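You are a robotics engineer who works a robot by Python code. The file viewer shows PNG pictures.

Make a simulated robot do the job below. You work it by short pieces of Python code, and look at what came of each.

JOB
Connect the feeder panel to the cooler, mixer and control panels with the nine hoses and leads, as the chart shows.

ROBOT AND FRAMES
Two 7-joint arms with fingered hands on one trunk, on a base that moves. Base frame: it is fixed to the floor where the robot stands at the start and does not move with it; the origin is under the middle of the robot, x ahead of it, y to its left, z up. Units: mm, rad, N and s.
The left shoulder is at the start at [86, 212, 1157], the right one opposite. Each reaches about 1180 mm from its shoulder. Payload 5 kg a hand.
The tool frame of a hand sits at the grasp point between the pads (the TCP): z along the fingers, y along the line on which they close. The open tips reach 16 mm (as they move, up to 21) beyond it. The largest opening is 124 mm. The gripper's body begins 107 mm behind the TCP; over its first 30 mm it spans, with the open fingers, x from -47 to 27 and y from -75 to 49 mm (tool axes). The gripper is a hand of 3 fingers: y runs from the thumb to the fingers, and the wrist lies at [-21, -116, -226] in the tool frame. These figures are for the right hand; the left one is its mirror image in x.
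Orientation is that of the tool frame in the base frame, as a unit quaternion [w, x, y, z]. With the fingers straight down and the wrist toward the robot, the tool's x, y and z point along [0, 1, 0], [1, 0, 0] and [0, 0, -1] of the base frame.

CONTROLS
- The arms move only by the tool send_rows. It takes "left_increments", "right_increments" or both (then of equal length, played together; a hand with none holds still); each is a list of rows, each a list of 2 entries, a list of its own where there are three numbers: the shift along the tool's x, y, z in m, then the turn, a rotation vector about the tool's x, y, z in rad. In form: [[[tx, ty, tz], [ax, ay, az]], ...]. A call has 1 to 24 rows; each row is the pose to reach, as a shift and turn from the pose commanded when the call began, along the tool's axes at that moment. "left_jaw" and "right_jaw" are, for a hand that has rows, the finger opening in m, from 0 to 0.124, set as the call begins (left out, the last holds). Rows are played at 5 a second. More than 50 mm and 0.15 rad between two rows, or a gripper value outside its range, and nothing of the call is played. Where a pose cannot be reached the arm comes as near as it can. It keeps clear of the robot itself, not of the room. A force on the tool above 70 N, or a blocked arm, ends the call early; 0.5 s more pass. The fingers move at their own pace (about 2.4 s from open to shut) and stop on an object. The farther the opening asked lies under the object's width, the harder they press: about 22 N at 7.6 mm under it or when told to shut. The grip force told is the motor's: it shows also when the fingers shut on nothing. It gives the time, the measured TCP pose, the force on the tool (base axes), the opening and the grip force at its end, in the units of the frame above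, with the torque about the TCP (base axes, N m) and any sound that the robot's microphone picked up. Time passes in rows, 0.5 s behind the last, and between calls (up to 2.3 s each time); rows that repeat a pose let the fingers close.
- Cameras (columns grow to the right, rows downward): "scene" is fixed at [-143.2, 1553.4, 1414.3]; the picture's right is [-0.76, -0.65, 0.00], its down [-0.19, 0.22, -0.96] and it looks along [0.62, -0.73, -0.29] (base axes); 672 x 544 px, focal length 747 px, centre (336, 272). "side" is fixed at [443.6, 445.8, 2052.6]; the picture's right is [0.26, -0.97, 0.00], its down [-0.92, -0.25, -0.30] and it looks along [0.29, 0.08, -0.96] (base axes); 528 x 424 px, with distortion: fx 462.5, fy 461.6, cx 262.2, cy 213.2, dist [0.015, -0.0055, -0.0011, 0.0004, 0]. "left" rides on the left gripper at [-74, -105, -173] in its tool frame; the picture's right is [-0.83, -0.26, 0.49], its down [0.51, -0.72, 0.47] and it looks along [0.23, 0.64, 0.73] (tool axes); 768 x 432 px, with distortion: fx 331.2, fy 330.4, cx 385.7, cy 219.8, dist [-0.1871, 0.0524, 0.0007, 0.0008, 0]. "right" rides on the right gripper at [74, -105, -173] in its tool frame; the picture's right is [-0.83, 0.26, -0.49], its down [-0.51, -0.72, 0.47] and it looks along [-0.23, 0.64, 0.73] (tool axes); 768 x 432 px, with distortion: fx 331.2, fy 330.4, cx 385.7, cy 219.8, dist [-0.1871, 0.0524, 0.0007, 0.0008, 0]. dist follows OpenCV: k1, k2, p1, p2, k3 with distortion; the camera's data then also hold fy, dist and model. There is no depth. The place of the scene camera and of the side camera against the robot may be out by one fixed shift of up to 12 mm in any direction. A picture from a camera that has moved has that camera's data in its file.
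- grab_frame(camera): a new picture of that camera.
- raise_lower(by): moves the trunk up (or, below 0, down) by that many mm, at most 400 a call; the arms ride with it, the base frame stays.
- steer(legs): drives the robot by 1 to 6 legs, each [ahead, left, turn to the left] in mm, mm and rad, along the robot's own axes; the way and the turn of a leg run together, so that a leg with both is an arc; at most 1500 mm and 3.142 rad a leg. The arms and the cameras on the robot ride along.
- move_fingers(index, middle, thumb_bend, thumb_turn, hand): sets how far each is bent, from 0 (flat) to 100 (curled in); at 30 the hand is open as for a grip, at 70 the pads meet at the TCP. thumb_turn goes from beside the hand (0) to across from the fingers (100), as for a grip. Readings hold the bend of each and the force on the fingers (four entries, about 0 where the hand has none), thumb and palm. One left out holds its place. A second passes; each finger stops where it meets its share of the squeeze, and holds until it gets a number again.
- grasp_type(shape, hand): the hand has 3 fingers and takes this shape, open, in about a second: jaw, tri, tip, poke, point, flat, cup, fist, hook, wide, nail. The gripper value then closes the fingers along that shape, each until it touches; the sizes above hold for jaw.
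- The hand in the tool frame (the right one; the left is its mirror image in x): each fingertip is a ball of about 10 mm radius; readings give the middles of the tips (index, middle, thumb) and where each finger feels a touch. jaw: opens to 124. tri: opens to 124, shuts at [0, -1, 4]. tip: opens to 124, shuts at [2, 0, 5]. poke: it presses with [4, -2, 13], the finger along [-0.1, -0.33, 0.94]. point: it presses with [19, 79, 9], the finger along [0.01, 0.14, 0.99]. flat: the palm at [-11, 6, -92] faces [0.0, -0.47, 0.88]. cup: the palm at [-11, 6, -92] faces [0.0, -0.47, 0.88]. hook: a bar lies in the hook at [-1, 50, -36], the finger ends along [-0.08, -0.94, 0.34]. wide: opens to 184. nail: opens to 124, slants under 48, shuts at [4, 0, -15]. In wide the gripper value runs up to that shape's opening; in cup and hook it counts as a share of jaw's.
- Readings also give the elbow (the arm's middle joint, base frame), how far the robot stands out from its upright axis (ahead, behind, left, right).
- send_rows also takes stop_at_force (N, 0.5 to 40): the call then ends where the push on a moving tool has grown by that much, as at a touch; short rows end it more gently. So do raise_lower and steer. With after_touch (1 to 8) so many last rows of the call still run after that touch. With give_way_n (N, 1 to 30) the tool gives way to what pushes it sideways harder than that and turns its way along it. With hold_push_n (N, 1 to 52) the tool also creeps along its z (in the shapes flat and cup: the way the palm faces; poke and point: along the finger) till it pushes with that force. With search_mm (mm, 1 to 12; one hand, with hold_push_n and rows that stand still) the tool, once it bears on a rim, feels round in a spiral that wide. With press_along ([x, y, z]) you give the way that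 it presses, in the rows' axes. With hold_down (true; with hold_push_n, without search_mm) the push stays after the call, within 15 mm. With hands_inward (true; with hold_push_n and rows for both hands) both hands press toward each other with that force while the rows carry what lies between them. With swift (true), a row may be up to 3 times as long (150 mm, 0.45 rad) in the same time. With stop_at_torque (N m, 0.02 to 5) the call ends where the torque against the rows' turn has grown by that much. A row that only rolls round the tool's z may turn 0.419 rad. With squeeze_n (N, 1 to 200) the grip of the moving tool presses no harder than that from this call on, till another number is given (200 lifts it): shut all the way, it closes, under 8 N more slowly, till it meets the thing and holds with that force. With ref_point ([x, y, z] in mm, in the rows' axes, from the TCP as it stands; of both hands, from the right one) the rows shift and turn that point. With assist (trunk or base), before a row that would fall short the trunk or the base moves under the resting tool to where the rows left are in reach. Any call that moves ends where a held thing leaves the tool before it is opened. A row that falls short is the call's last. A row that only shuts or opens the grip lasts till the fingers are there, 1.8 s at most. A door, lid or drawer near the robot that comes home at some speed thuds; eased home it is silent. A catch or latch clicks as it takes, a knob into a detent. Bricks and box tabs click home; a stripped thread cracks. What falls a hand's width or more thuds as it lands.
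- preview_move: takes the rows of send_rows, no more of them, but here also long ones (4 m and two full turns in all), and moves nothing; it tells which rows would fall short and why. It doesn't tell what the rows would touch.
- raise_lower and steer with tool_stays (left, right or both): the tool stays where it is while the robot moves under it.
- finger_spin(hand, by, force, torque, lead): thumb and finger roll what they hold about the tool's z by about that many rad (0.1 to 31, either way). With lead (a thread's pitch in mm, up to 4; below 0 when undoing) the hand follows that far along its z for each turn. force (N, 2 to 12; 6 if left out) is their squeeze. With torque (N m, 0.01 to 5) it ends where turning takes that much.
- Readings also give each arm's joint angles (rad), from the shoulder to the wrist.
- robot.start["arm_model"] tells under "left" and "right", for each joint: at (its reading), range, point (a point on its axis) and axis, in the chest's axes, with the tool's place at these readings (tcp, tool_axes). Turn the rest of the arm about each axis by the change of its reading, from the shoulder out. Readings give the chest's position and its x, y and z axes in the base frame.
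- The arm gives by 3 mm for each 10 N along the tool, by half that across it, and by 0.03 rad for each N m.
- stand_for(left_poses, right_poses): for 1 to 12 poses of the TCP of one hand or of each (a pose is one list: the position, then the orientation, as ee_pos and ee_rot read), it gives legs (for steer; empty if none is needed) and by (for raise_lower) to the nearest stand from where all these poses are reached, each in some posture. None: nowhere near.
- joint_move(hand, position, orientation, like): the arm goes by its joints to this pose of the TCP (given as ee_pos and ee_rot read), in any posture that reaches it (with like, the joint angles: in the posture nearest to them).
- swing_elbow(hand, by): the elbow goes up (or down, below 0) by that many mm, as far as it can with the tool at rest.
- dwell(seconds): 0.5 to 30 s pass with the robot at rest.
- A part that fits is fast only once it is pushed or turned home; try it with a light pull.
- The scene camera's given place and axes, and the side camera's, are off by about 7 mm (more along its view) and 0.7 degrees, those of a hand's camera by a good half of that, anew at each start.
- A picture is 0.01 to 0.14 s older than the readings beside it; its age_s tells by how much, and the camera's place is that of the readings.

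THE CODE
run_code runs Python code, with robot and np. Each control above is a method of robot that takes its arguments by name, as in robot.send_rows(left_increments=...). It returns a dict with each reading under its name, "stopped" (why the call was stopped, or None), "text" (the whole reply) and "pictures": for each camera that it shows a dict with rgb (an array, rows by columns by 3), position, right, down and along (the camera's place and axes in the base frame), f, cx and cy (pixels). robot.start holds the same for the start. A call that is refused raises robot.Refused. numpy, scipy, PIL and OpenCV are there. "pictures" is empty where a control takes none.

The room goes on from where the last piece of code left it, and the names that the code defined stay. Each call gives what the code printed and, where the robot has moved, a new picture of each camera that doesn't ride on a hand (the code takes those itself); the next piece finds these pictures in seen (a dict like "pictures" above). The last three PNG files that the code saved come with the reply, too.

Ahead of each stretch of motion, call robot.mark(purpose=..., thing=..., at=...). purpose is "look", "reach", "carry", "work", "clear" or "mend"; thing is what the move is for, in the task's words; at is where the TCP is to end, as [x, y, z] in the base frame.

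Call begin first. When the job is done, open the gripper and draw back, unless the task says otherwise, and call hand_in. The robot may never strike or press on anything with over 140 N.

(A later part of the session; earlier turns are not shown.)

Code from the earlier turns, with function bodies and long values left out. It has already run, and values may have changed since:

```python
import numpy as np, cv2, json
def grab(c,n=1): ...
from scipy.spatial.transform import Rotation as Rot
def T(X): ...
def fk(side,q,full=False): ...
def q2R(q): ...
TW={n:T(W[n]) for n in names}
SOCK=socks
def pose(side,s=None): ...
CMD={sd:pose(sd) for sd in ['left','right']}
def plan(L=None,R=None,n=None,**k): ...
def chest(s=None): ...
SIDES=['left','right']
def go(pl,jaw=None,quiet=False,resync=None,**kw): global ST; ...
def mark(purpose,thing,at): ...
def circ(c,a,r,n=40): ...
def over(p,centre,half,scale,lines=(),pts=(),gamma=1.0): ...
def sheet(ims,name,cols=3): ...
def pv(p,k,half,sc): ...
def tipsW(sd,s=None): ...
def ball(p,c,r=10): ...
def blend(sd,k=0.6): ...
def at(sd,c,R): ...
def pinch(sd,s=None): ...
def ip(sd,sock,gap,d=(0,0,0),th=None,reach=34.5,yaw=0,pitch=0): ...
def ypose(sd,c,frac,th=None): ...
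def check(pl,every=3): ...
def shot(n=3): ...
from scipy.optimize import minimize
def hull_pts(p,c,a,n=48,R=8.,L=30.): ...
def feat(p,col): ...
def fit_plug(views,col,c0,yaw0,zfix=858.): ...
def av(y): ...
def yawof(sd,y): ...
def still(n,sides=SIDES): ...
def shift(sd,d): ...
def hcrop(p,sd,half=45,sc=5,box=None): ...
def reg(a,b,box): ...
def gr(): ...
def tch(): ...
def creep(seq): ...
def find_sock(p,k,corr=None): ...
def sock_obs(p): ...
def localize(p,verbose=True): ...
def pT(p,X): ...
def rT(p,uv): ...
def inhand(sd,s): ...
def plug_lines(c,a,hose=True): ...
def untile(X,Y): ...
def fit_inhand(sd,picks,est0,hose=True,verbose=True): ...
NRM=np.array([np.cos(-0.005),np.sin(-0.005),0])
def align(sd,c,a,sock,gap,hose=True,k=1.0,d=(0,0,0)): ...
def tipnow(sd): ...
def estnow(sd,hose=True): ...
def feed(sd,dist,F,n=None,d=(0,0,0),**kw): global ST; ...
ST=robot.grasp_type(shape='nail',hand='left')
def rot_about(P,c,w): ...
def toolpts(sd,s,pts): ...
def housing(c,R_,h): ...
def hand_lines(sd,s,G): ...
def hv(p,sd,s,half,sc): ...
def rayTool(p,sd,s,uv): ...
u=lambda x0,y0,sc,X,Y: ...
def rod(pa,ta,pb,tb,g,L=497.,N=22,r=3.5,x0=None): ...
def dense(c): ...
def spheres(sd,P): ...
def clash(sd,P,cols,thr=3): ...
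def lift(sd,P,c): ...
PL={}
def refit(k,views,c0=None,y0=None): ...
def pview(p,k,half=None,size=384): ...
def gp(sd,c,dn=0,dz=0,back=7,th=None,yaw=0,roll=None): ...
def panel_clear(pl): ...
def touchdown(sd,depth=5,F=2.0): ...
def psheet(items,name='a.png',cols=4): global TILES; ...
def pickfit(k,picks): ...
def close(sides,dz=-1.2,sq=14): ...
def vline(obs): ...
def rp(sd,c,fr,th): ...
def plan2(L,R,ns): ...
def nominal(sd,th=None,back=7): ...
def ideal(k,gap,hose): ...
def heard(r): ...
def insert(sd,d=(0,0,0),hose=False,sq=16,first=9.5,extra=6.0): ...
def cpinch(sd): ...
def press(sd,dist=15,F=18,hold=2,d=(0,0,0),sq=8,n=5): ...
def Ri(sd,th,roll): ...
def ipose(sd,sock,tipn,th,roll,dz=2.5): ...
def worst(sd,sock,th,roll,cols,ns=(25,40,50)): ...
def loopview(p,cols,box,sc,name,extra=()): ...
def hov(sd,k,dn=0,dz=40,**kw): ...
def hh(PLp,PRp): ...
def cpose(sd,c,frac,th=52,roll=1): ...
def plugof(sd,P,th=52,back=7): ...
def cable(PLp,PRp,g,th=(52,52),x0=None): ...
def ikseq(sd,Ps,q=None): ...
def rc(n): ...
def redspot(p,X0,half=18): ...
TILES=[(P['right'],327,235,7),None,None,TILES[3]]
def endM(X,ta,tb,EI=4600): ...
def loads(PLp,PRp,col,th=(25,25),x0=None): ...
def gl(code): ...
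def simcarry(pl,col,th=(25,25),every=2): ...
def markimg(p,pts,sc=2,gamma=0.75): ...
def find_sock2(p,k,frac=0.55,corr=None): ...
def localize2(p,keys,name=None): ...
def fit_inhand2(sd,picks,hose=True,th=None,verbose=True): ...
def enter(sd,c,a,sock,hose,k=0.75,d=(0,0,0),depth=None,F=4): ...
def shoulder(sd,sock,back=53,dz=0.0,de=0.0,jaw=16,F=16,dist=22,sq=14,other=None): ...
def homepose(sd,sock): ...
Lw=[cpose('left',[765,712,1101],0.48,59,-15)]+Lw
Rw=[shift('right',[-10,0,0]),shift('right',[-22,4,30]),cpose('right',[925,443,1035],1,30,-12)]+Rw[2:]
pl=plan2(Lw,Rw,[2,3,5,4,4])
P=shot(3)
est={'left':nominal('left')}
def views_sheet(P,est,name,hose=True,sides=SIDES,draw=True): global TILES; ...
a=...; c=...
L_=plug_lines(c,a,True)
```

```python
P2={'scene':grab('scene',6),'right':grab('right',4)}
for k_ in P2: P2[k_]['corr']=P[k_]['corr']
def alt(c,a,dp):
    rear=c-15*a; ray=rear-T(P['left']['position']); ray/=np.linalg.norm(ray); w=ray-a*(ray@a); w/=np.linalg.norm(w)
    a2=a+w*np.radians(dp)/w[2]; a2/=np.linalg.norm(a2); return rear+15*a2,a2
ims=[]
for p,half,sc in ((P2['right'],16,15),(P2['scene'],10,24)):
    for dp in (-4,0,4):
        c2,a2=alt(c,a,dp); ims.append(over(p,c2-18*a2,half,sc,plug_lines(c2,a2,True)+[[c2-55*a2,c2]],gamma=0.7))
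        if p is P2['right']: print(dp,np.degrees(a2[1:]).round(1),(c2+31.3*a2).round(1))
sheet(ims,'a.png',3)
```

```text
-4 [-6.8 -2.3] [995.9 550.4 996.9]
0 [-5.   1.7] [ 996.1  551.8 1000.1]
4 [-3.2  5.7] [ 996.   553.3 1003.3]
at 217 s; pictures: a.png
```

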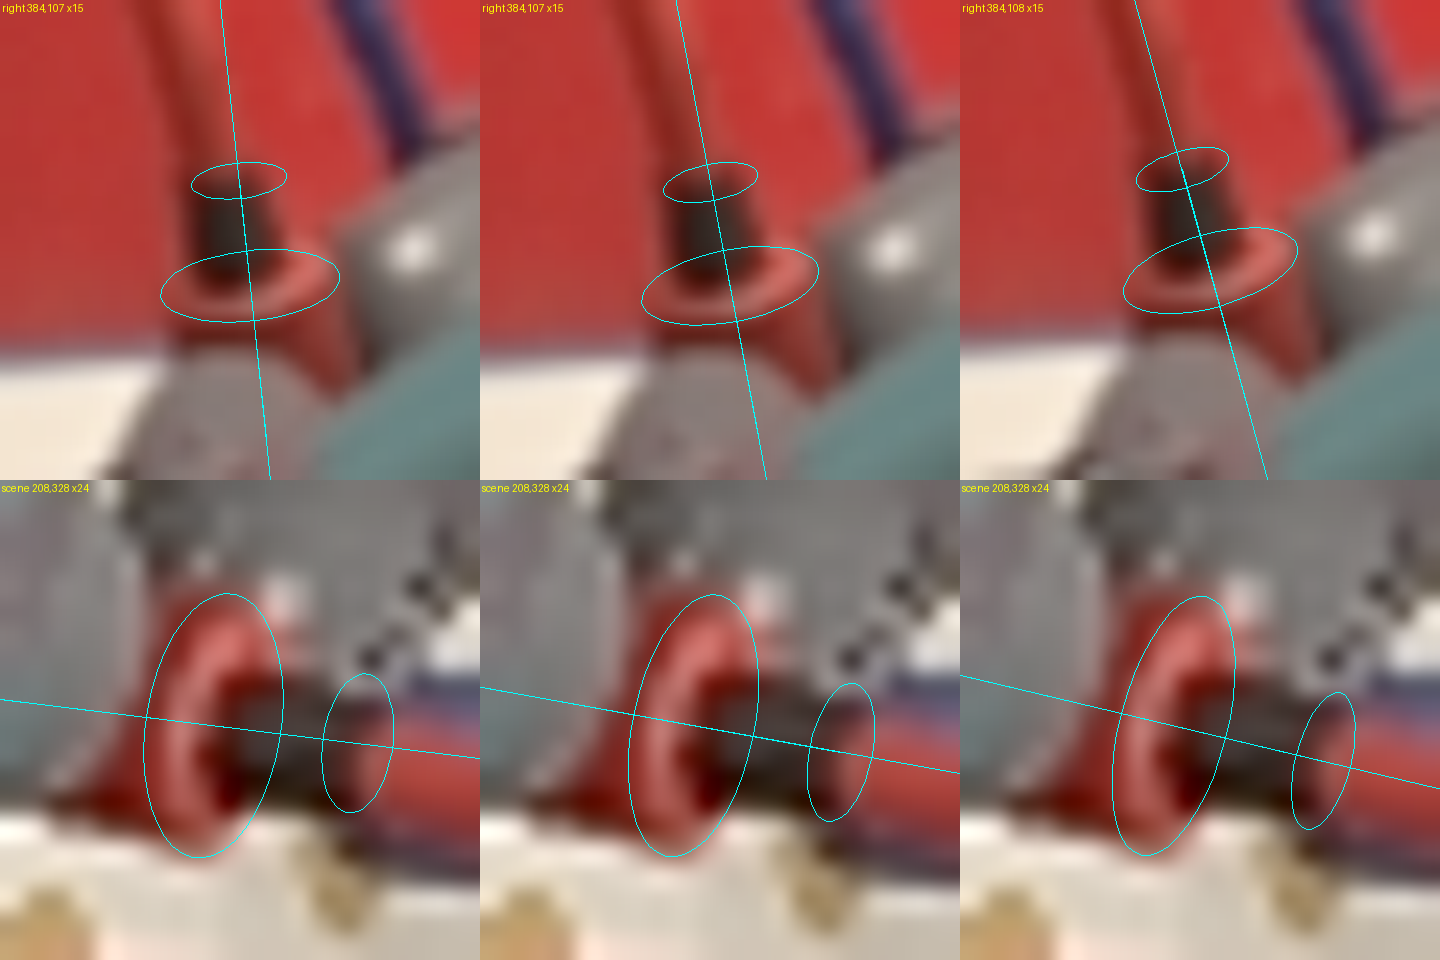

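```python
c,a=alt(c,a,0.8)
mark('work','red hose plug into COOLER IN',CMD['left'][0]+NRM*35)
ok=enter('left',c,a,'IN',True,k=0.7)
if ok and T(ST['left_wrist_force'])[0]>-2.5:
    r=feed('left',6.5,8,n=3); print(heard(r))
P=shot(3)
for c_ in P: localize(P[c_],False)
localize2(P['left'],['OUT'])
views_sheet(P,{'left':ideal('IN',-12.3 if ok else 0,True)},'v.png',hose=True,sides=['left'])
```

```text
t 218.5 stopped: None
  > left joints allow a turn about the tool's z of: [2.094, -0.524]
left p [996.6 552.9 993.3] err [-1.4  0.1 -0.9] [-0.001 -0.002  0.002] F [-1.5  0.9  0. ] M [ 0.01 -0.03 -0.02] gap 7.8 grip 5.0
    tips [[-6.0, 13.0, -13.4], [13.2, -3.2, -69.6], [-1.9, -16.9, -17.2]] ff [5.0, 0.0, 0.1, 0.1, 5.4, 0.0] elbow [ 521.  761. 1336.] q [ 1.88  0.76 -1.88  1.21  2.03 -0.82 -1.44]
planned 29.2 went 26.4 touch [[-4.8, 5.2, -11.0], None, [-2.8, -8.7, -13.2]]
t 219.6 stopped: None
  > left joints allow a turn about the tool's z of: [1.92, -0.524]
left p [1003.7  553.4  992.4] err [-0.8  0.6 -1.8] [-0.002 -0.004  0.004] F [-4.7 -0.2  0. ] M [ 0.01 -0.04 -0.01] gap 7.7 grip 12.4
    tips [[-5.6, 11.7, -14.0], [13.3, -2.7, -70.4], [-3.1, -16.9, -16.2]] ff [11.1, 0.0, 0.1, 0.0, 10.9, 0.0] elbow [ 525.  758. 1336.] q [ 1.87  0.74 -1.87  1.19  2.04 -0.83 -1.45]
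moved [ 7.1  0.5 -0.9] touch [[0.2, 5.2, -7.1], None, [-2.6, -10.1, -7.8]]
[]
OUT [-1.8  1.1] 88
left ['HEAT', 'A3', 'A4', 'A5', 'B3', 'B5', 'GAS', 'PURGE', 'OUT'] shift [-0.6  0.1 -0.7] [ 0.001 -0.    -0.002] res 0.11
at 220 s; pictures: scene, side, v.png
```

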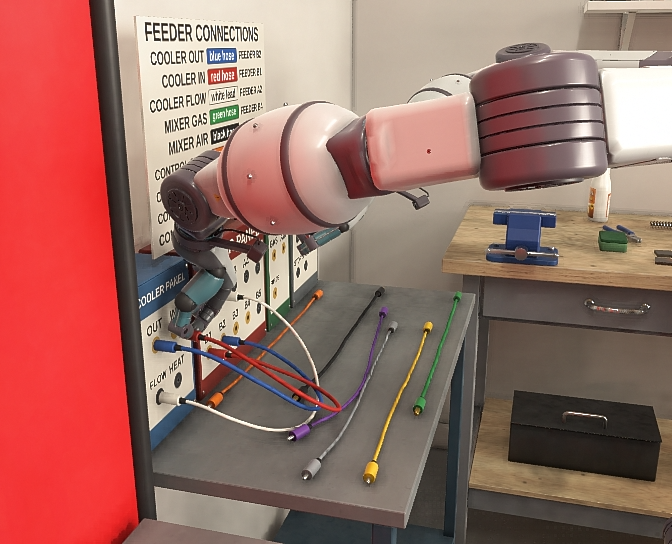

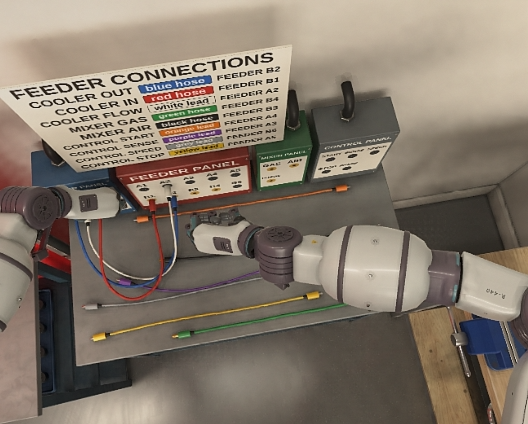

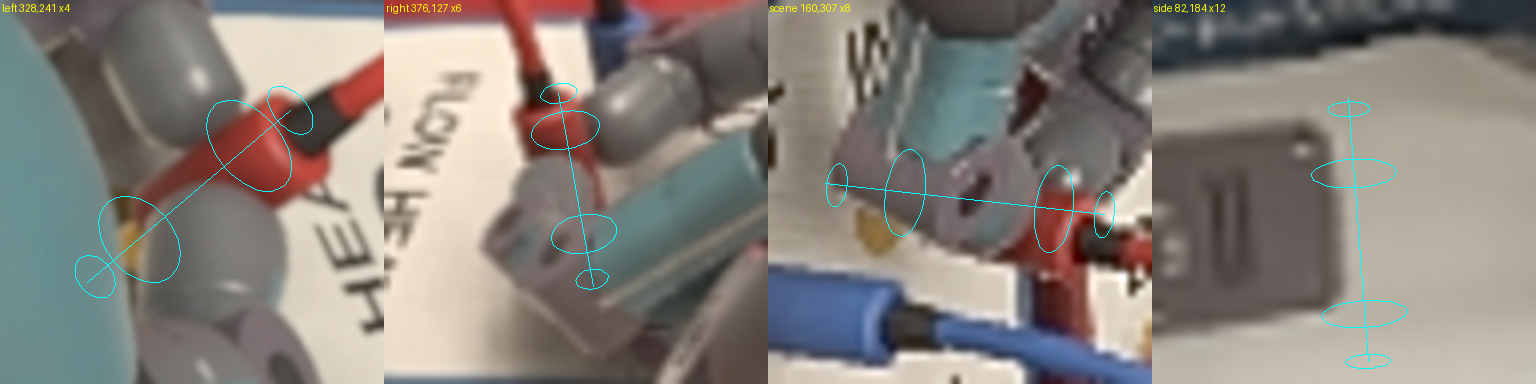

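```python
r=feed('left',3.5,7,n=2,d=(0,0,2.5))
P=shot(2)
for c_ in P: localize(P[c_],False)
views_sheet(P,{'left':ideal('IN',-12.3,True)},'v.png',hose=True,sides=['left'])
```

```text
t 220.6 stopped: None
  > left joints allow a turn about the tool's z of: [1.92, -0.524]
left p [1006.4  553.7  995.6] err [-1.6  0.9 -1.1] [-0.002 -0.005  0.001] F [-4.3 -1.1 -0.4] M [ 0.05 -0.06 -0.09] gap 7.7 grip 11.4
    tips [[-5.6, 11.7, -14.0], [13.3, -2.7, -70.4], [-3.4, -16.5, -16.6]] ff [11.3, 2.3, 0.0, 0.0, 10.1, 0.0] elbow [ 523.  753. 1337.] q [ 1.88  0.73 -1.89  1.17  2.06 -0.83 -1.47]
moved [2.8 0.3 3.2] touch [[0.2, 5.2, -7.2], [25.5, 29.8, -32.7], [-0.6, -9.7, -7.4]]
at 221 s; pictures: scene, side, v.png
```

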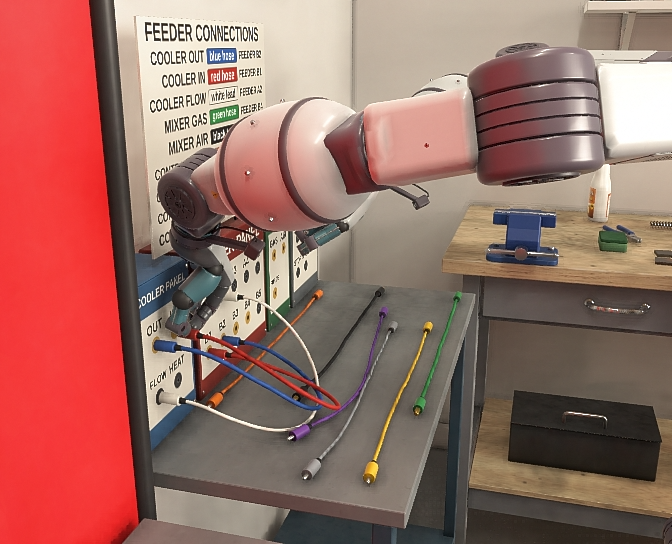

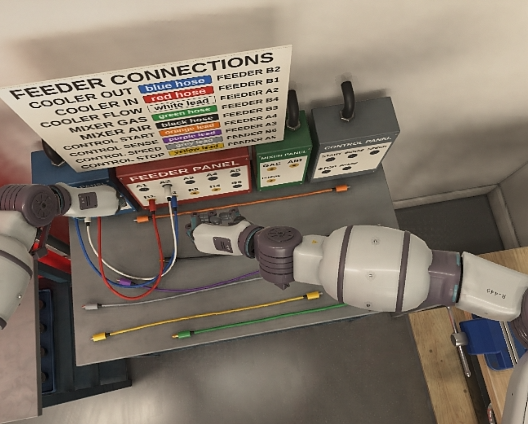

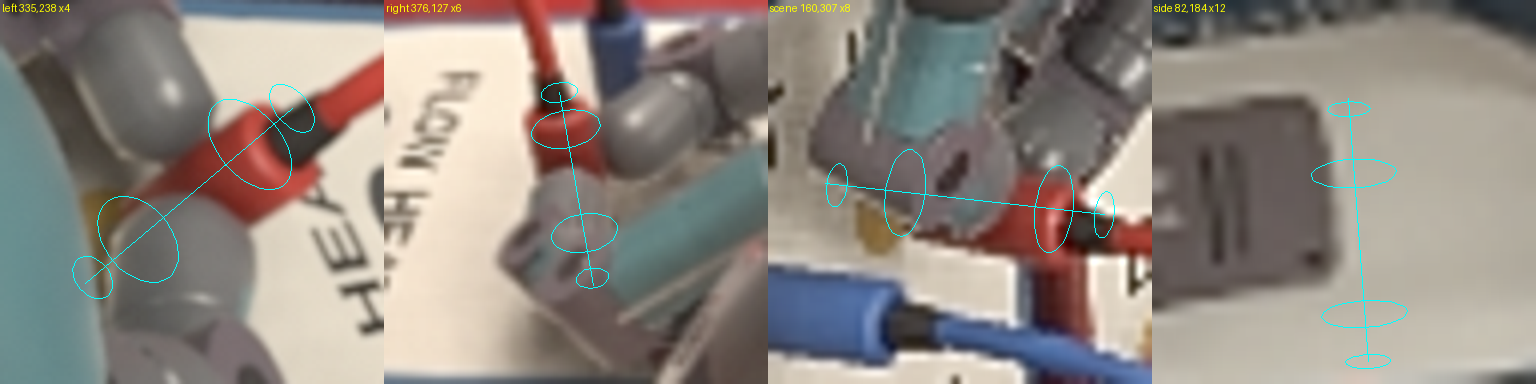

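```python
ok=shoulder('left','IN',back=56,dz=-1,dist=25)
P=shot(2)
for c_ in P: localize(P[c_],False)
views_sheet(P,{'left':ideal('IN',-16.3,True)},'v.png',hose=True,sides=['left'])
```

```text
pinch [ 996.7  552.2 1007.7] shift [-34.1   0.   -6.9]
t 223.1 stopped: None
  > left joints allow a turn about the tool's z of: [2.094, -0.524]
left p [973.3 552.  989.5] err [-0.6 -0.8 -0.3] [-0.005  0.001  0.003] F [0.2 0.5 0.9] M [ 0.01 -0.    0.05] gap 0.1 grip 13.6
    tips [[-7.3, 7.3, -12.9], [12.9, -5.2, -61.7], [-2.8, -10.3, -15.8]] ff [0.1, 0.0, 0.0, 0.1, 0.0, 0.0] elbow [ 507.  775. 1342.] q [ 1.89  0.8  -1.9   1.3   2.01 -0.79 -1.4 ]
touch None
t 224.9 stopped: stopped in row 6 (left hand): the force on the tool changed by as much as was asked; the commanded pose now lies on the row's line, as far along as the tool got
  > left joints allow a turn about the tool's z of: [2.094, -0.524]
  > stopped in row 6 (left hand): the force on the tool changed by as much as was asked; the commanded pose now lies on the row's line, as far along as the tool got
left p [980.6 552.8 989.3] err [-18.3   0.2  -0.5] [-0.002  0.003 -0.   ] F [-6.1  0.1  1.2] M [-0.01 -0.04 -0.07] gap 0.1 grip 13.9
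    tips [[-6.5, 6.7, -13.9], [12.5, -3.3, -71.5], [-2.1, -11.6, -16.8]] ff [0.0, 0.0, 0.0, 0.0, 0.1, 0.0] elbow [ 512.  774. 1342.] q [ 1.9   0.79 -1.91  1.28  2.03 -0.8  -1.42]
moved [ 7.3  0.8 -0.2] touch None
[]
at 227 s; pictures: scene, side, v.png
```

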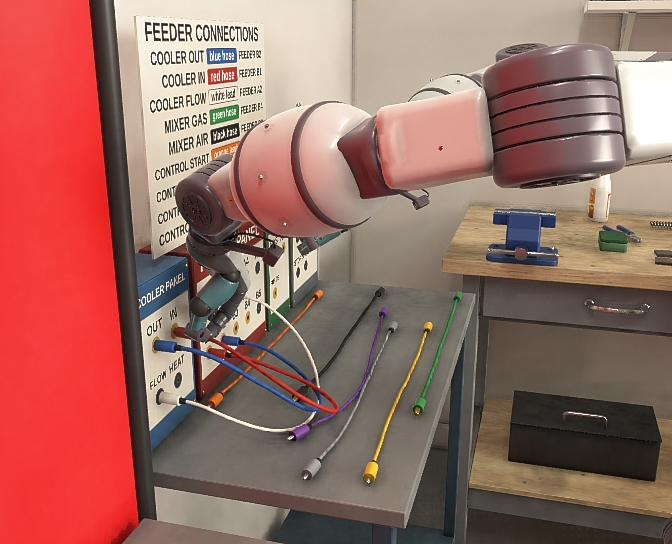

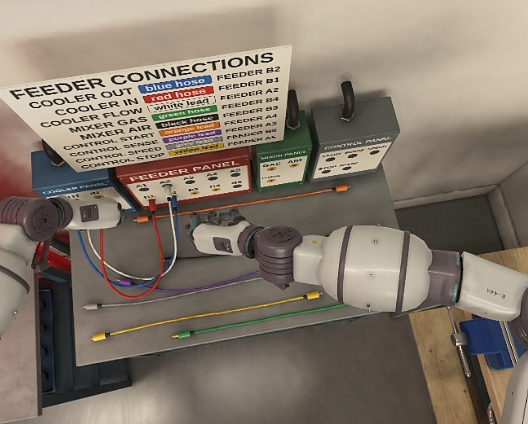

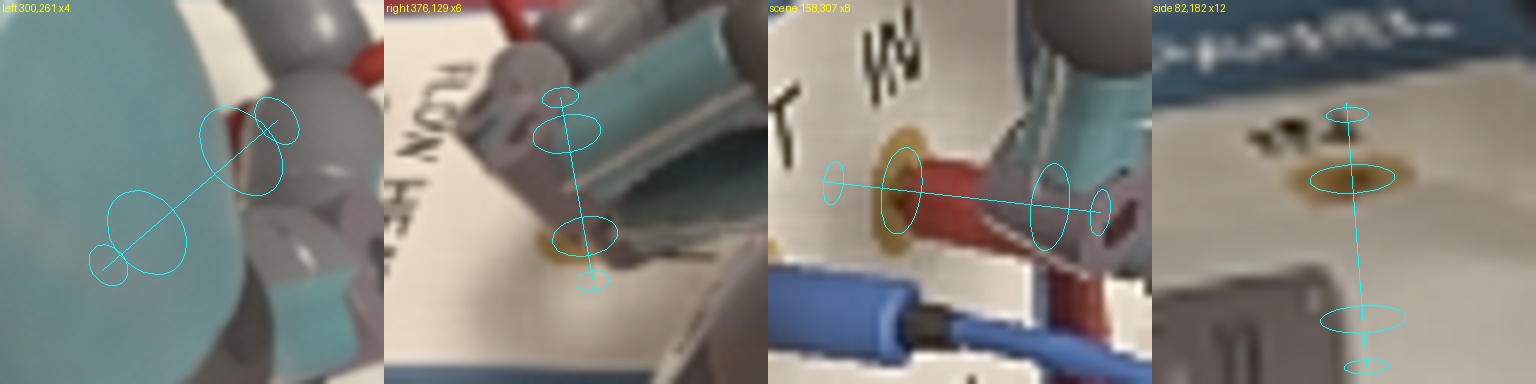

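```python
c0=CMD['left']; p0=pose('left')[0]
pl={'left':[(c0[0]+NRM*s_+[0,0,z_],c0[1]) for s_,z_ in ((2,1),(4,2),(7,2.5),(10,2.5),(13,2.5),(16,2.5))]}
r=go(pl,stop_at_force=19,resync=False); print(heard(r),(pose('left')[0]-p0).round(1))
if r['stopped']: CMD['left']=(c0[0]+[0,0,2.5]+NRM*((pose('left')[0]-p0)@NRM),c0[1])
P=shot(2)
for c_ in P: localize(P[c_],False)
views_sheet(P,{'left':ideal('IN',-16.3,True)},'v.png',hose=True,sides=['left'])
```

```text
t 231.7 stopped: stopped in row 6 (left hand): the force on the tool changed by as much as was asked; the commanded pose now lies on the row's line, as far along as the tool got
  > left joints allow a turn about the tool's z of: [2.094, -0.524]
  > heard: snap
  > stopped in row 6 (left hand): the force on the tool changed by as much as was asked; the commanded pose now lies on the row's line, as far along as the tool got
left p [986.7 553.1 991.4] err [-10.5   0.5  -0.9] [-0.005  0.008 -0.001] F [-12.9   2.1   1.4] M [ 0.01 -0.07 -0.04] gap 0.1 grip 13.9
    tips [[-7.4, 6.9, -14.2], [12.5, -3.3, -71.5], [-2.9, -12.5, -16.7]] ff [0.0, 0.0, 0.0, 0.0, 0.0, 0.0] elbow [ 516.  766. 1335.] q [ 1.9   0.77 -1.89  1.25  2.03 -0.82 -1.43]
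['heard: snap'] [6.1 0.3 2.1]
at 232 s; pictures: scene, side, v.png
```

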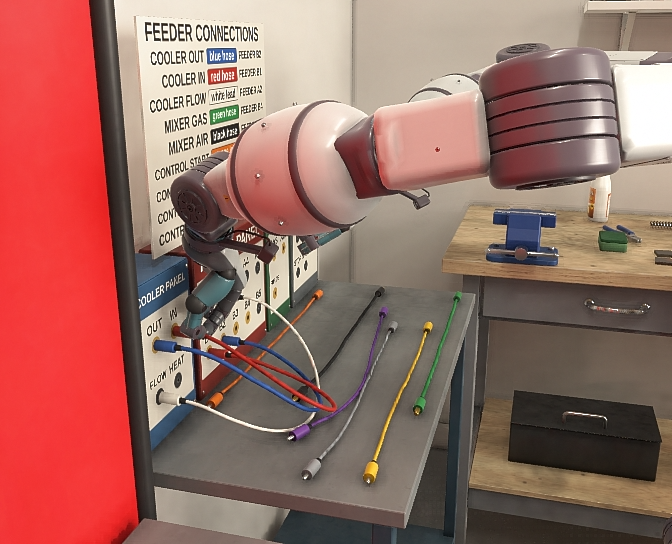

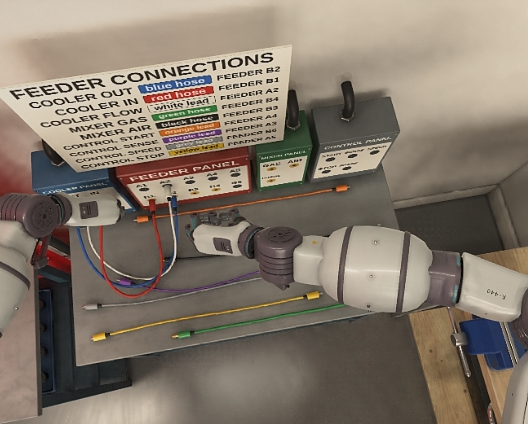

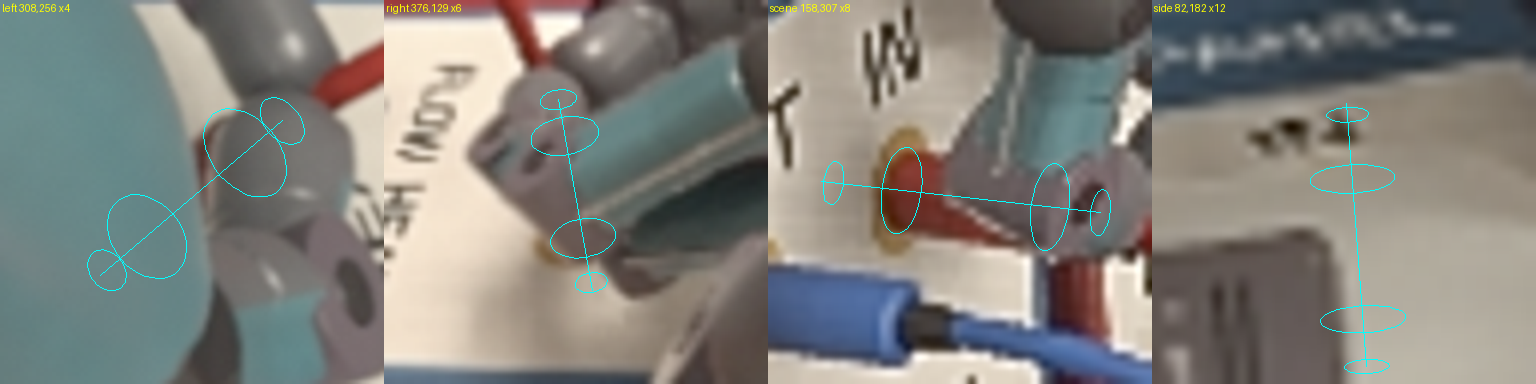

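```python
DONE=['blue','white','red']; TH=np.radians(52); ROLL=np.radians(2)
print({k:TW[k].round(1) for k in ('START','STOP','SENSE','SPARE','SPEED')})
refit('orangeR',[P['side']]); refit('orangeL',[P['side']])
def dragsim(X0,Rpath,EI=1400,mw=6.7e-4,mp=0.12,free=120):
    """X0: nodes from R pinch to L plug centre (2D); Rpath: list of (pos,dir into cord)"""
    X=X0.copy(); N=len(X)-1; h=np.linalg.norm(np.diff(X,axis=0),axis=1).mean(); fr=np.full(N,mw*h); fr[:int(free/h)]=0; fr[-1]+=mp
    for pr,td in Rpath:
        Xp=X[1:].copy()
        def E(v):
            Y=np.vstack([pr,v.reshape(-1,2)]); e=np.diff(Y,axis=0); l=np.linalg.norm(e,axis=1); t=e/l[:,None]
            tt=np.vstack([td,t]); d=np.diff(tt,axis=0); dd=Y[1:]-Xp; nd=np.sqrt((dd**2).sum(1)+0.01)
            en=0.5*EI/h*(d**2).sum()+0.5*2*((l-h)**2).sum()+(fr*nd).sum()
            gt=EI/h*(d-np.vstack([d[1:],[0,0]])); ge=(gt-t*(gt*t).sum(1)[:,None])/l[:,None]+2*(l-h)[:,None]*t
            G_=ge-np.vstack([ge[1:],[0,0]])+fr[:,None]*dd/nd[:,None]
            return en,G_.ravel()
        X=np.vstack([pr,minimize(E,Xp.ravel(),jac=True,method='L-BFGS-B',options=dict(maxiter=1500,ftol=1e-13,gtol=1e-7)).x.reshape(-1,2)])
    return X
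X0=np.linspace([984.6,-54],[992.2,483],22)
def rp(pts,yaws,n=14):
    out=[]
    for (p0,y0),(p1,y1) in zip(list(zip(pts,yaws)),list(zip(pts,yaws))[1:]):
        for s_ in np.arange(1,n+1)/n:
            y=np.radians(y0+(y1-y0)*s_); out.append((np.array(p0)+(np.array(p1)-np.array(p0))*s_,np.array([np.sin(y),np.cos(y)])))
    return out
X1=dragsim(X0,rp([[984.6,-54],[935,-54]],[0,0]),free=0); print(X1[::3].round().tolist())
for pts,ys in (([[935,-54],[800,-60],[700,-190]],[0,15,20]),([[935,-54],[740,-20],[640,-170]],[0,25,25]),([[935,-54],[700,20],[600,-130]],[0,28,28]),([[935,-54],[745,-40],[700,-230]],[0,22,20])):
    X=dragsim(X1,rp(pts,ys)); e=X[-1]-X[-2]; print(pts[-1],X[::3].round().tolist(),np.degrees(np.arctan2(e[1],e[0])).round())
```

```text
{'START': array([1015.7,  -17.7, 1001.8]), 'STOP': array([1015.7,  -17.8,  921.8]), 'SENSE': array([1015.4,  -73.7, 1001.8]), 'SPARE': array([1015.4,  -73.6,  921.9]), 'SPEED': array([1015.2, -129.7, 1001.8])}
orangeR [984.5 -60.6 858. ] -87.7
orangeL [993.2 484.2 858. ] 91.9
[[935.0, -54.0], [950.0, 22.0], [969.0, 96.0], [983.0, 173.0], [989.0, 249.0], [990.0, 327.0], [991.0, 404.0], [992.0, 480.0]]
[700, -190] [[700.0, -190.0], [733.0, -120.0], [769.0, -51.0], [805.0, 18.0], [841.0, 87.0], [875.0, 156.0], [909.0, 226.0], [942.0, 296.0]] 65.0
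[640, -170] [[640.0, -170.0], [678.0, -102.0], [718.0, -36.0], [759.0, 31.0], [799.0, 97.0], [840.0, 163.0], [880.0, 229.0], [919.0, 296.0]] 59.0
[600, -130] [[600.0, -130.0], [641.0, -64.0], [685.0, -0.0], [730.0, 63.0], [775.0, 127.0], [820.0, 190.0], [864.0, 253.0], [909.0, 316.0]] 55.0
[700, -230] [[700.0, -230.0], [728.0, -158.0], [758.0, -86.0], [788.0, -14.0], [820.0, 57.0], [852.0, 127.0], [884.0, 198.0], [917.0, 268.0]] 65.0
at 232 s; pictures: none, as the robot has not moved
```

```python
for sd in SIDES: blend(sd,0.85)
Lw=[shift('left',[-10,0,0]),shift('left',[-25,-3,35]),cpose('left',[900,500,1075],0.85,38,-4),cpose('left',[880,440,1075],0.7,46,0),cpose('left',[875,420,1060],0.6,50,1)]
Rw=[cpose('right',[897,255,1067],1,49,0),cpose('right',[915,140,1030],1,51,0),cpose('right',[965,-25,950],1,52,2),cpose('right',[998,-61,895],1,52,2),cpose('right',[1000,-61,880],1,52,2)]
pl=plan2(Lw,Rw,[2,3,5,4,2]); check(pl); panel_clear(pl); print([hh(a_,b_)[0] for a_,b_ in zip(pl['left'],pl['right'])])
mark('reach','orange lead',Rw[-1][0])
r=go(pl,jaw={'left':24,'right':0}); tch()
P=shot(2)
for c_ in P: localize(P[c_])
refit('orangeR',[P['right']]); print(pinch('right').round(1))
sheet([over(P['right'],pinch('right'),60,5,plug_lines(PL['orangeR'][0],av(PL['orangeR'][1]),False),gamma=0.7),over(P['scene'],pinch('right'),30,10,gamma=0.7)],'a.png',2)
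```

```text
left max step 18.4 0.091
right max step 46.0 0.013
rows 16 min hand-hand 238 {'left': ([479.0, 805.0, 1320.0], [1.83, 0.88, -1.82, 2.02, 0.35, -0.95, 0.4]), 'right': ([524.0, -276.0, 1310.0], [1.85, 0.76, -2.34, 1.25, 0.81, 0.39, -0.27])}
{'left': {'panel': 19.9, 'table': 139.8, 'post': 72}, 'right': {'panel': 6.0, 'table': 20.9, 'post': 414}}
[157, 171, 197, 235, 271, 304, 336, 366, 391, 405, 410, 410, 408, 402, 393, 383]
t 236.3 stopped: None
  > left joints allow a turn about the tool's z of: [3.84, -3.84]
  > right joints allow a turn about the tool's z of: [6.283, -3.665]
left p [ 893.   425.  1052.1] err [ 5.6 -2.  -1.5] [ 0.006 -0.006  0.002] F [-0.  -0.1  0.5] M [ 0.04  0.01 -0.03] gap 24.0 grip 0.1
    tips [[-4.9, 23.7, -14.1], [12.8, -4.1, -56.6], [-3.1, -22.8, -15.5]] ff [0.0, 0.0, 0.1, 0.0, 0.1, 0.0] elbow [ 480.  802. 1308.] q [ 1.8   0.87 -1.78  2.01  0.35 -0.96  0.37]
right p [1015.1  -60.1  873.6] err [ 0.7 -0.8 -0.5] [-0.001  0.006  0.006] F [0.1 0.  0.1] M [ 0.03  0.01 -0.02] gap 0.1 grip 14.4
    tips [[8.8, 4.9, -14.0], [-12.1, -1.5, -70.5], [3.7, -9.5, -16.8]] ff [0.1, 0.0, 0.1, 0.0, 0.0, 0.0] elbow [ 517. -285. 1295.] q [ 1.81  0.79 -2.26  1.25  0.65  0.37 -0.16]
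touch None None
scene ['HEAT', 'A1', 'A3', 'A4', 'A5', 'B3', 'B4', 'B5', 'GAS', 'PURGE'] shift [ 0.   0.1 -0.1] [-0.  0.  0.] res 0.47
side ['HEAT', 'A1', 'A3', 'A4', 'A5', 'B3', 'B4', 'B5', 'GAS', 'AIR', 'PURGE', 'START', 'SENSE', 'SPEED', 'STOP', 'SPARE'] shift [-0.1 -0.   0.1] [-0. -0.  0.] res 0.22
left ['HEAT', 'A3', 'A4', 'A5', 'B3', 'B4', 'B5', 'GAS', 'PURGE'] shift [ 0.3  0.2 -0.3] [ 0.001  0.001 -0.002] res 0.13
right ['A3', 'A4', 'A5', 'B3', 'B4', 'B5', 'GAS'] shift [ 0.9 -0.8 -0.6] [-0.    -0.     0.002] res 0.13
orangeR [985.5 -60.1 858. ] -91.8
[1000.7  -61.9  879.6]
at 236 s; pictures: scene, side, a.png
```

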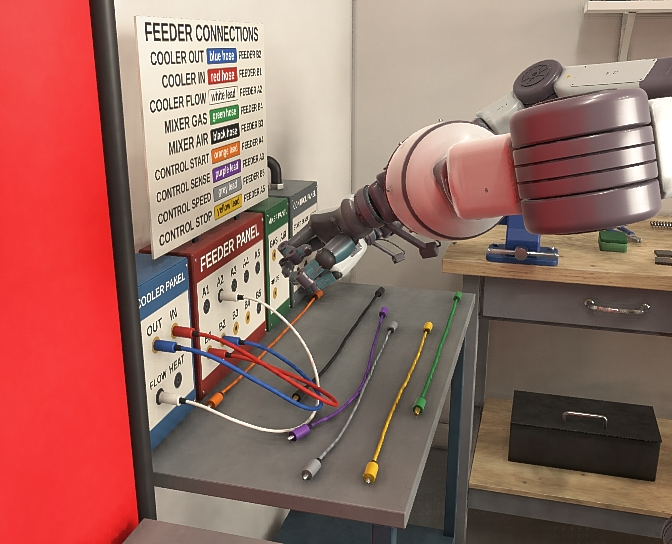

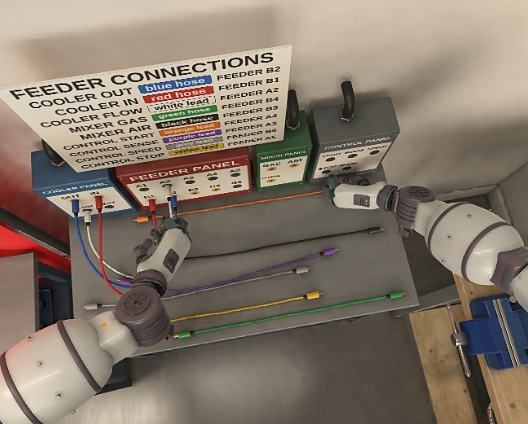

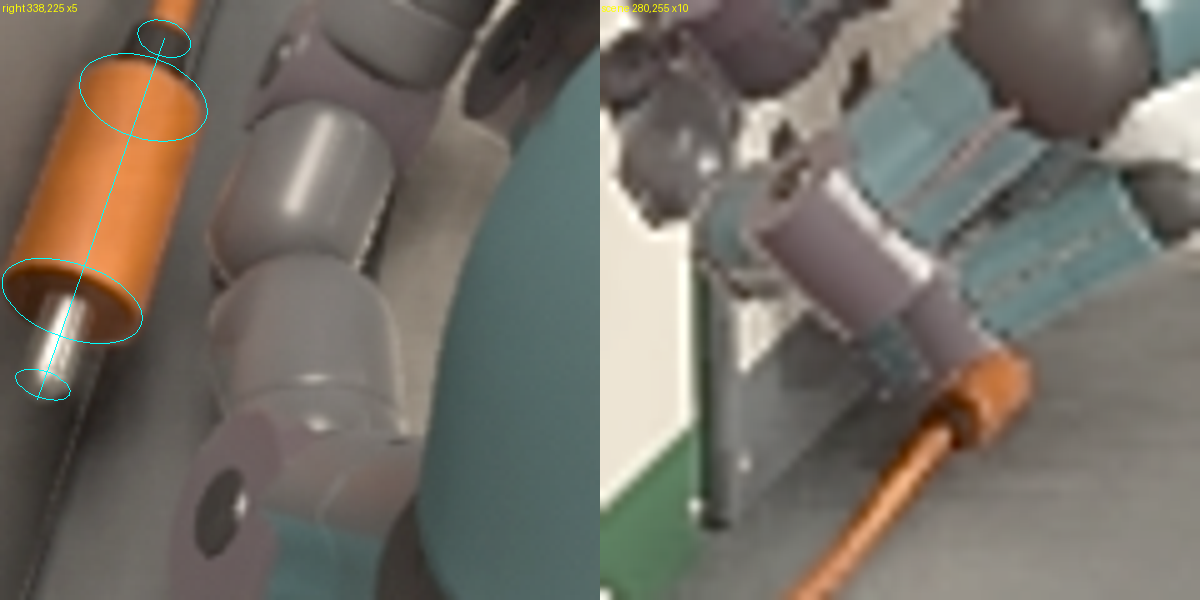

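```python
blend('left',0.9); blend('right',0.5)
mark('work','orange lead',cpose('right',[952,-61,862.5],1,52,2)[0])
r=go({'right':[cpose('right',[1001,-61,z_],1,52,2) for z_ in (874,868,863)]},stop_at_force=6); tch(); print(pinch('right').round(1))
if not r['stopped']:
    ps=[cpose('right',[n_,-61,862.7],1,52,2) for n_ in (994,982,970,959,953)]
    r=go({'right':ps}); tch()
P=shot(2)
for c_ in P: localize(P[c_],False)
sheet([over(P['right'],pinch('right'),100,3,gamma=0.7),over(P['scene'],pinch('right'),30,10,gamma=0.7)],'a.png',2)
```

```text
t 237.5 stopped: None
  > right joints allow a turn about the tool's z of: [6.283, -3.665]
right p [1015.8  -59.5  855.7] err [ 0.4 -0.2 -1.4] [ 0.    -0.002 -0.004] F [-0.3  0.3  1. ] M [0.03 0.03 0.02] gap 0.1 grip 13.5
    tips [[8.8, 4.9, -14.0], [-12.1, -1.5, -70.5], [3.7, -9.5, -16.8]] ff [0.1, 0.1, 0.0, 0.1, 0.0, 0.1] elbow [ 515. -283. 1282.] q [ 1.76  0.79 -2.22  1.23  0.66  0.37 -0.2 ]
touch None None
[1001.4  -61.1  861.5]
t 239.0 stopped: None
  > right joints allow a turn about the tool's z of: [6.283, -3.491]
right p [967.3 -59.3 857.5] err [-0.2 -0.   0.7] [ 0.    -0.002 -0.004] F [-0.4  0.1  1.4] M [ 0.   -0.02  0.03] gap 0.1 grip 14.0
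    tips [[8.0, 5.7, -14.7], [-12.1, -1.5, -70.5], [3.7, -9.5, -16.8]] ff [0.0, 0.1, 0.0, 0.0, 0.0, 0.0] elbow [ 482. -319. 1279.] q [ 1.74  0.9  -2.14  1.4   0.65  0.28 -0.28]
touch None None
at 239 s; pictures: scene, side, a.png
```

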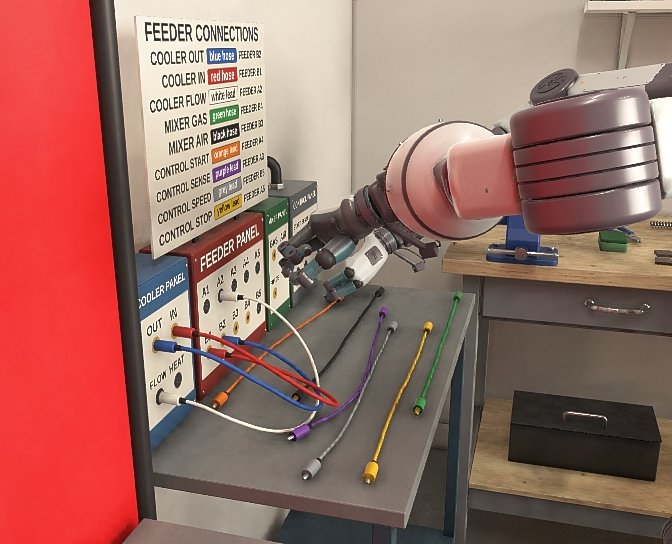

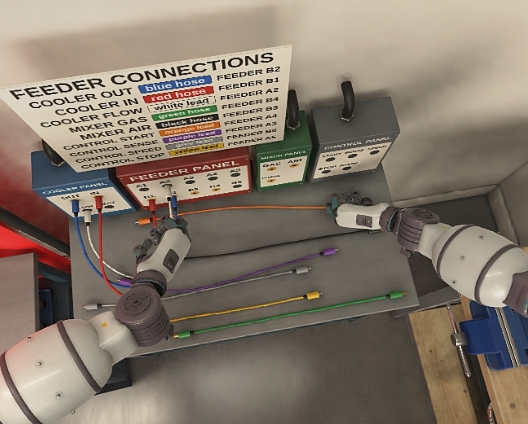

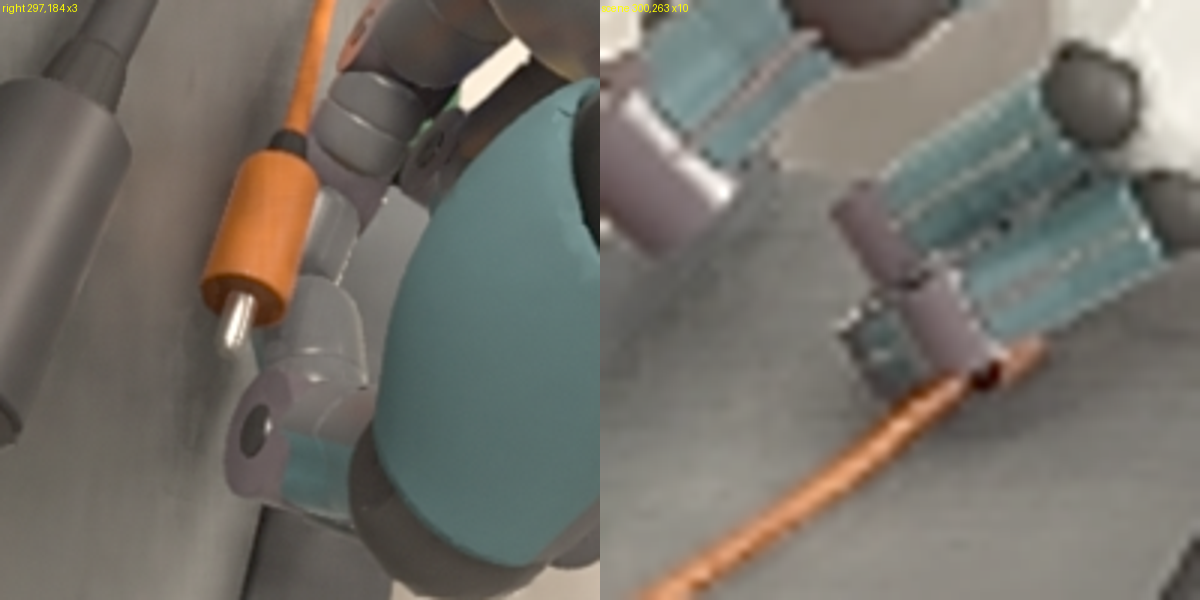

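```python
refit('orangeR',[P['right']],c0=np.array([930,-58,858.]),y0=-np.pi/2-0.1)
Rw=[cpose('right',[955,-60,885],0.97,52,2),cpose('right',[935,-55,915],0.5,52,2),hov('right','orangeR',dz=38)]
pl=plan(None,Rw); check(pl); panel_clear(pl); print(min(hh(CMD['left'],b_)[0] for b_ in pl['right']))
mark('reach','orange lead',Rw[-1][0])
r=go(pl,jaw=25)
P=shot(2)
for c_ in P: localize(P[c_],False)
refit('orangeR',[P['right']]); refit('orangeL',[P['scene'],P['left']])
psheet([(P['right'],'orangeR'),(P['side'],'orangeR'),(P['left'],'orangeL'),(P['scene'],'orangeL')])
```

```text
orangeR [931.6 -60.4 858. ] -96.5
rows 19 min hand-hand 272 {'right': ([479.0, -159.0, 1033.0], [1.04, 0.48, -0.91, 1.45, -0.24, -1.65, 0.42])}
{'right': {'panel': 13.1, 'table': 23.5, 'post': 586}}
169
t 242.4 stopped: stopped in row 15 (right hand): the arm was blocked; the commanded pose is now the measured one
  > right joints allow a turn about the tool's z of: [3.142, -3.665]
  > the right forearm leant on something, up to 23 N
  > stops so far: 1
  > stopped in row 15 (right hand): the arm was blocked; the commanded pose is now the measured one
right p [935.  -68.3 905.5] err [ 2.5 -0.4 12.7] [ 0.01  -0.006  0.439] F [0.1 0.  0. ] M [0.01 0.   0.01] gap 24.6 grip 0.0
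    tips [[5.5, 22.5, -15.4], [-11.8, -4.1, -57.3], [3.1, -23.1, -16.6]] ff [0.0, 0.1, 0.1, 0.1, 0.0, 0.0] elbow [ 439. -249. 1065.] q [ 1.03  0.7  -1.    1.67 -0.08 -1.31  0.3 ]
orangeR [931.9 -60.6 858. ] -94.9
orangeL [985.4 480.3 858. ] 89.0
at 242 s; pictures: scene, side, a.png
```

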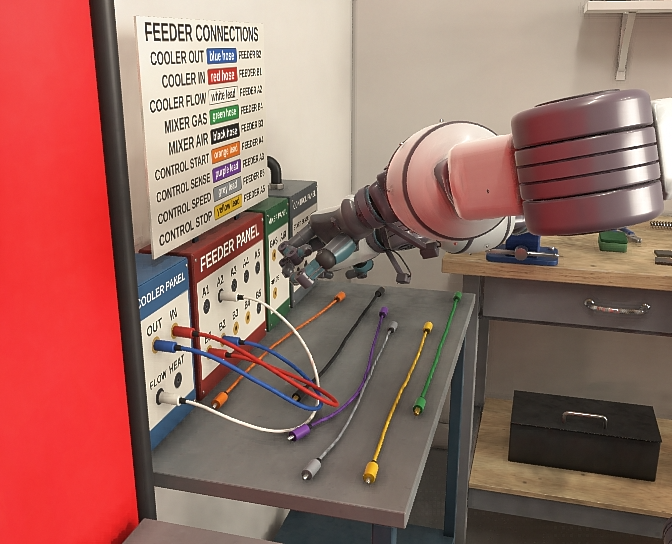

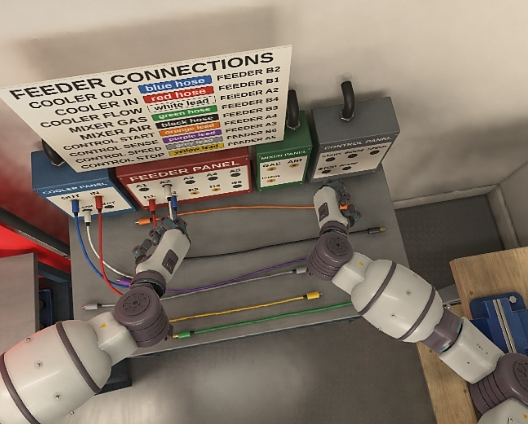

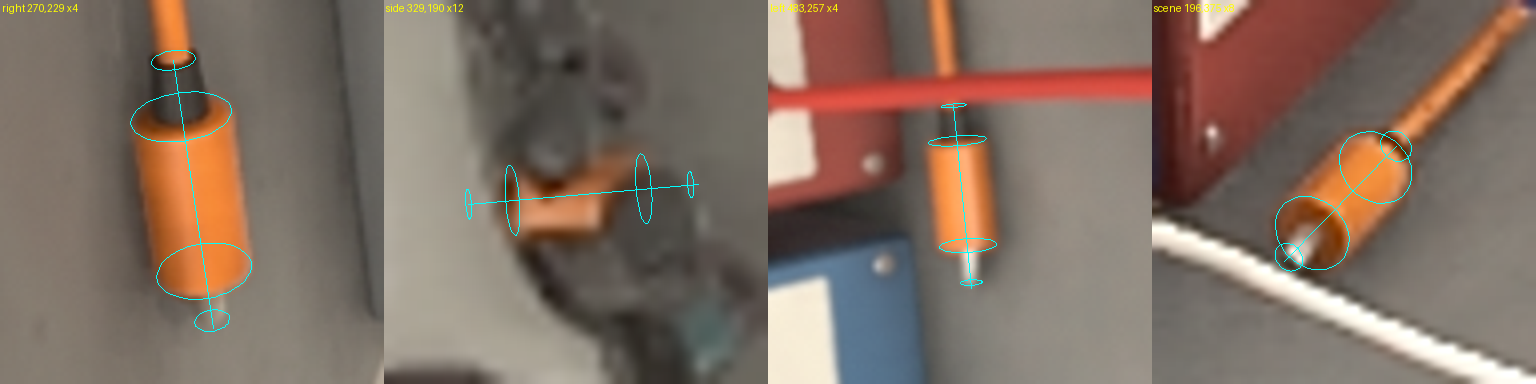

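```python
CMD['right']=pose('right')
el=T(ST['right_elbow']); wr=pose('right')[0]+pose('right')[1]@np.array([-21,-116,-226]); print(el.round(),wr.round())
q=np.array(ST['right_joint angles']); C_,Rc_=chest(); pts=np.array([T(C_+Rc_@x) if False else Rc_@x+C_ for x in fk('right',q,True)[2]]); print(pts.round())
sh=pts[1]; ax=(pts[5]-sh)/np.linalg.norm(pts[5]-sh)
for d_ in (-40,-20,0,20,40): print(d_,(sh+Rot.from_rotvec(ax*np.radians(d_)).apply(pts[3]-sh)).round())
loopview(P['side'],[],(330,220,528,424),4,'a.png',extra=[pts[3:6],[[732,-281,895],[550,-330,1025]]])
loopview(P['scene'],[],(400,150,672,330),4,'b.png',extra=[pts[3:6],[[732,-281,895],[550,-330,1025]]])
```

```text
[ 439. -249. 1065.] [ 767.   48. 1058.]
[[ 157.  116. 1335.]
 [ 158.   32. 1335.]
 [ 234.  -59. 1254.]
 [ 438. -248. 1064.]
 [ 558. -167. 1049.]
 [ 768.   47. 1058.]
 [ 812.   26. 1032.]]
-40 [ 527. -265. 1261.]
-20 [ 482. -275. 1161.]
0 [ 438. -248. 1064.]
20 [ 399. -186.  982.]
40 [371. -97. 925.]
at 242 s; pictures: a.png, b.png
```

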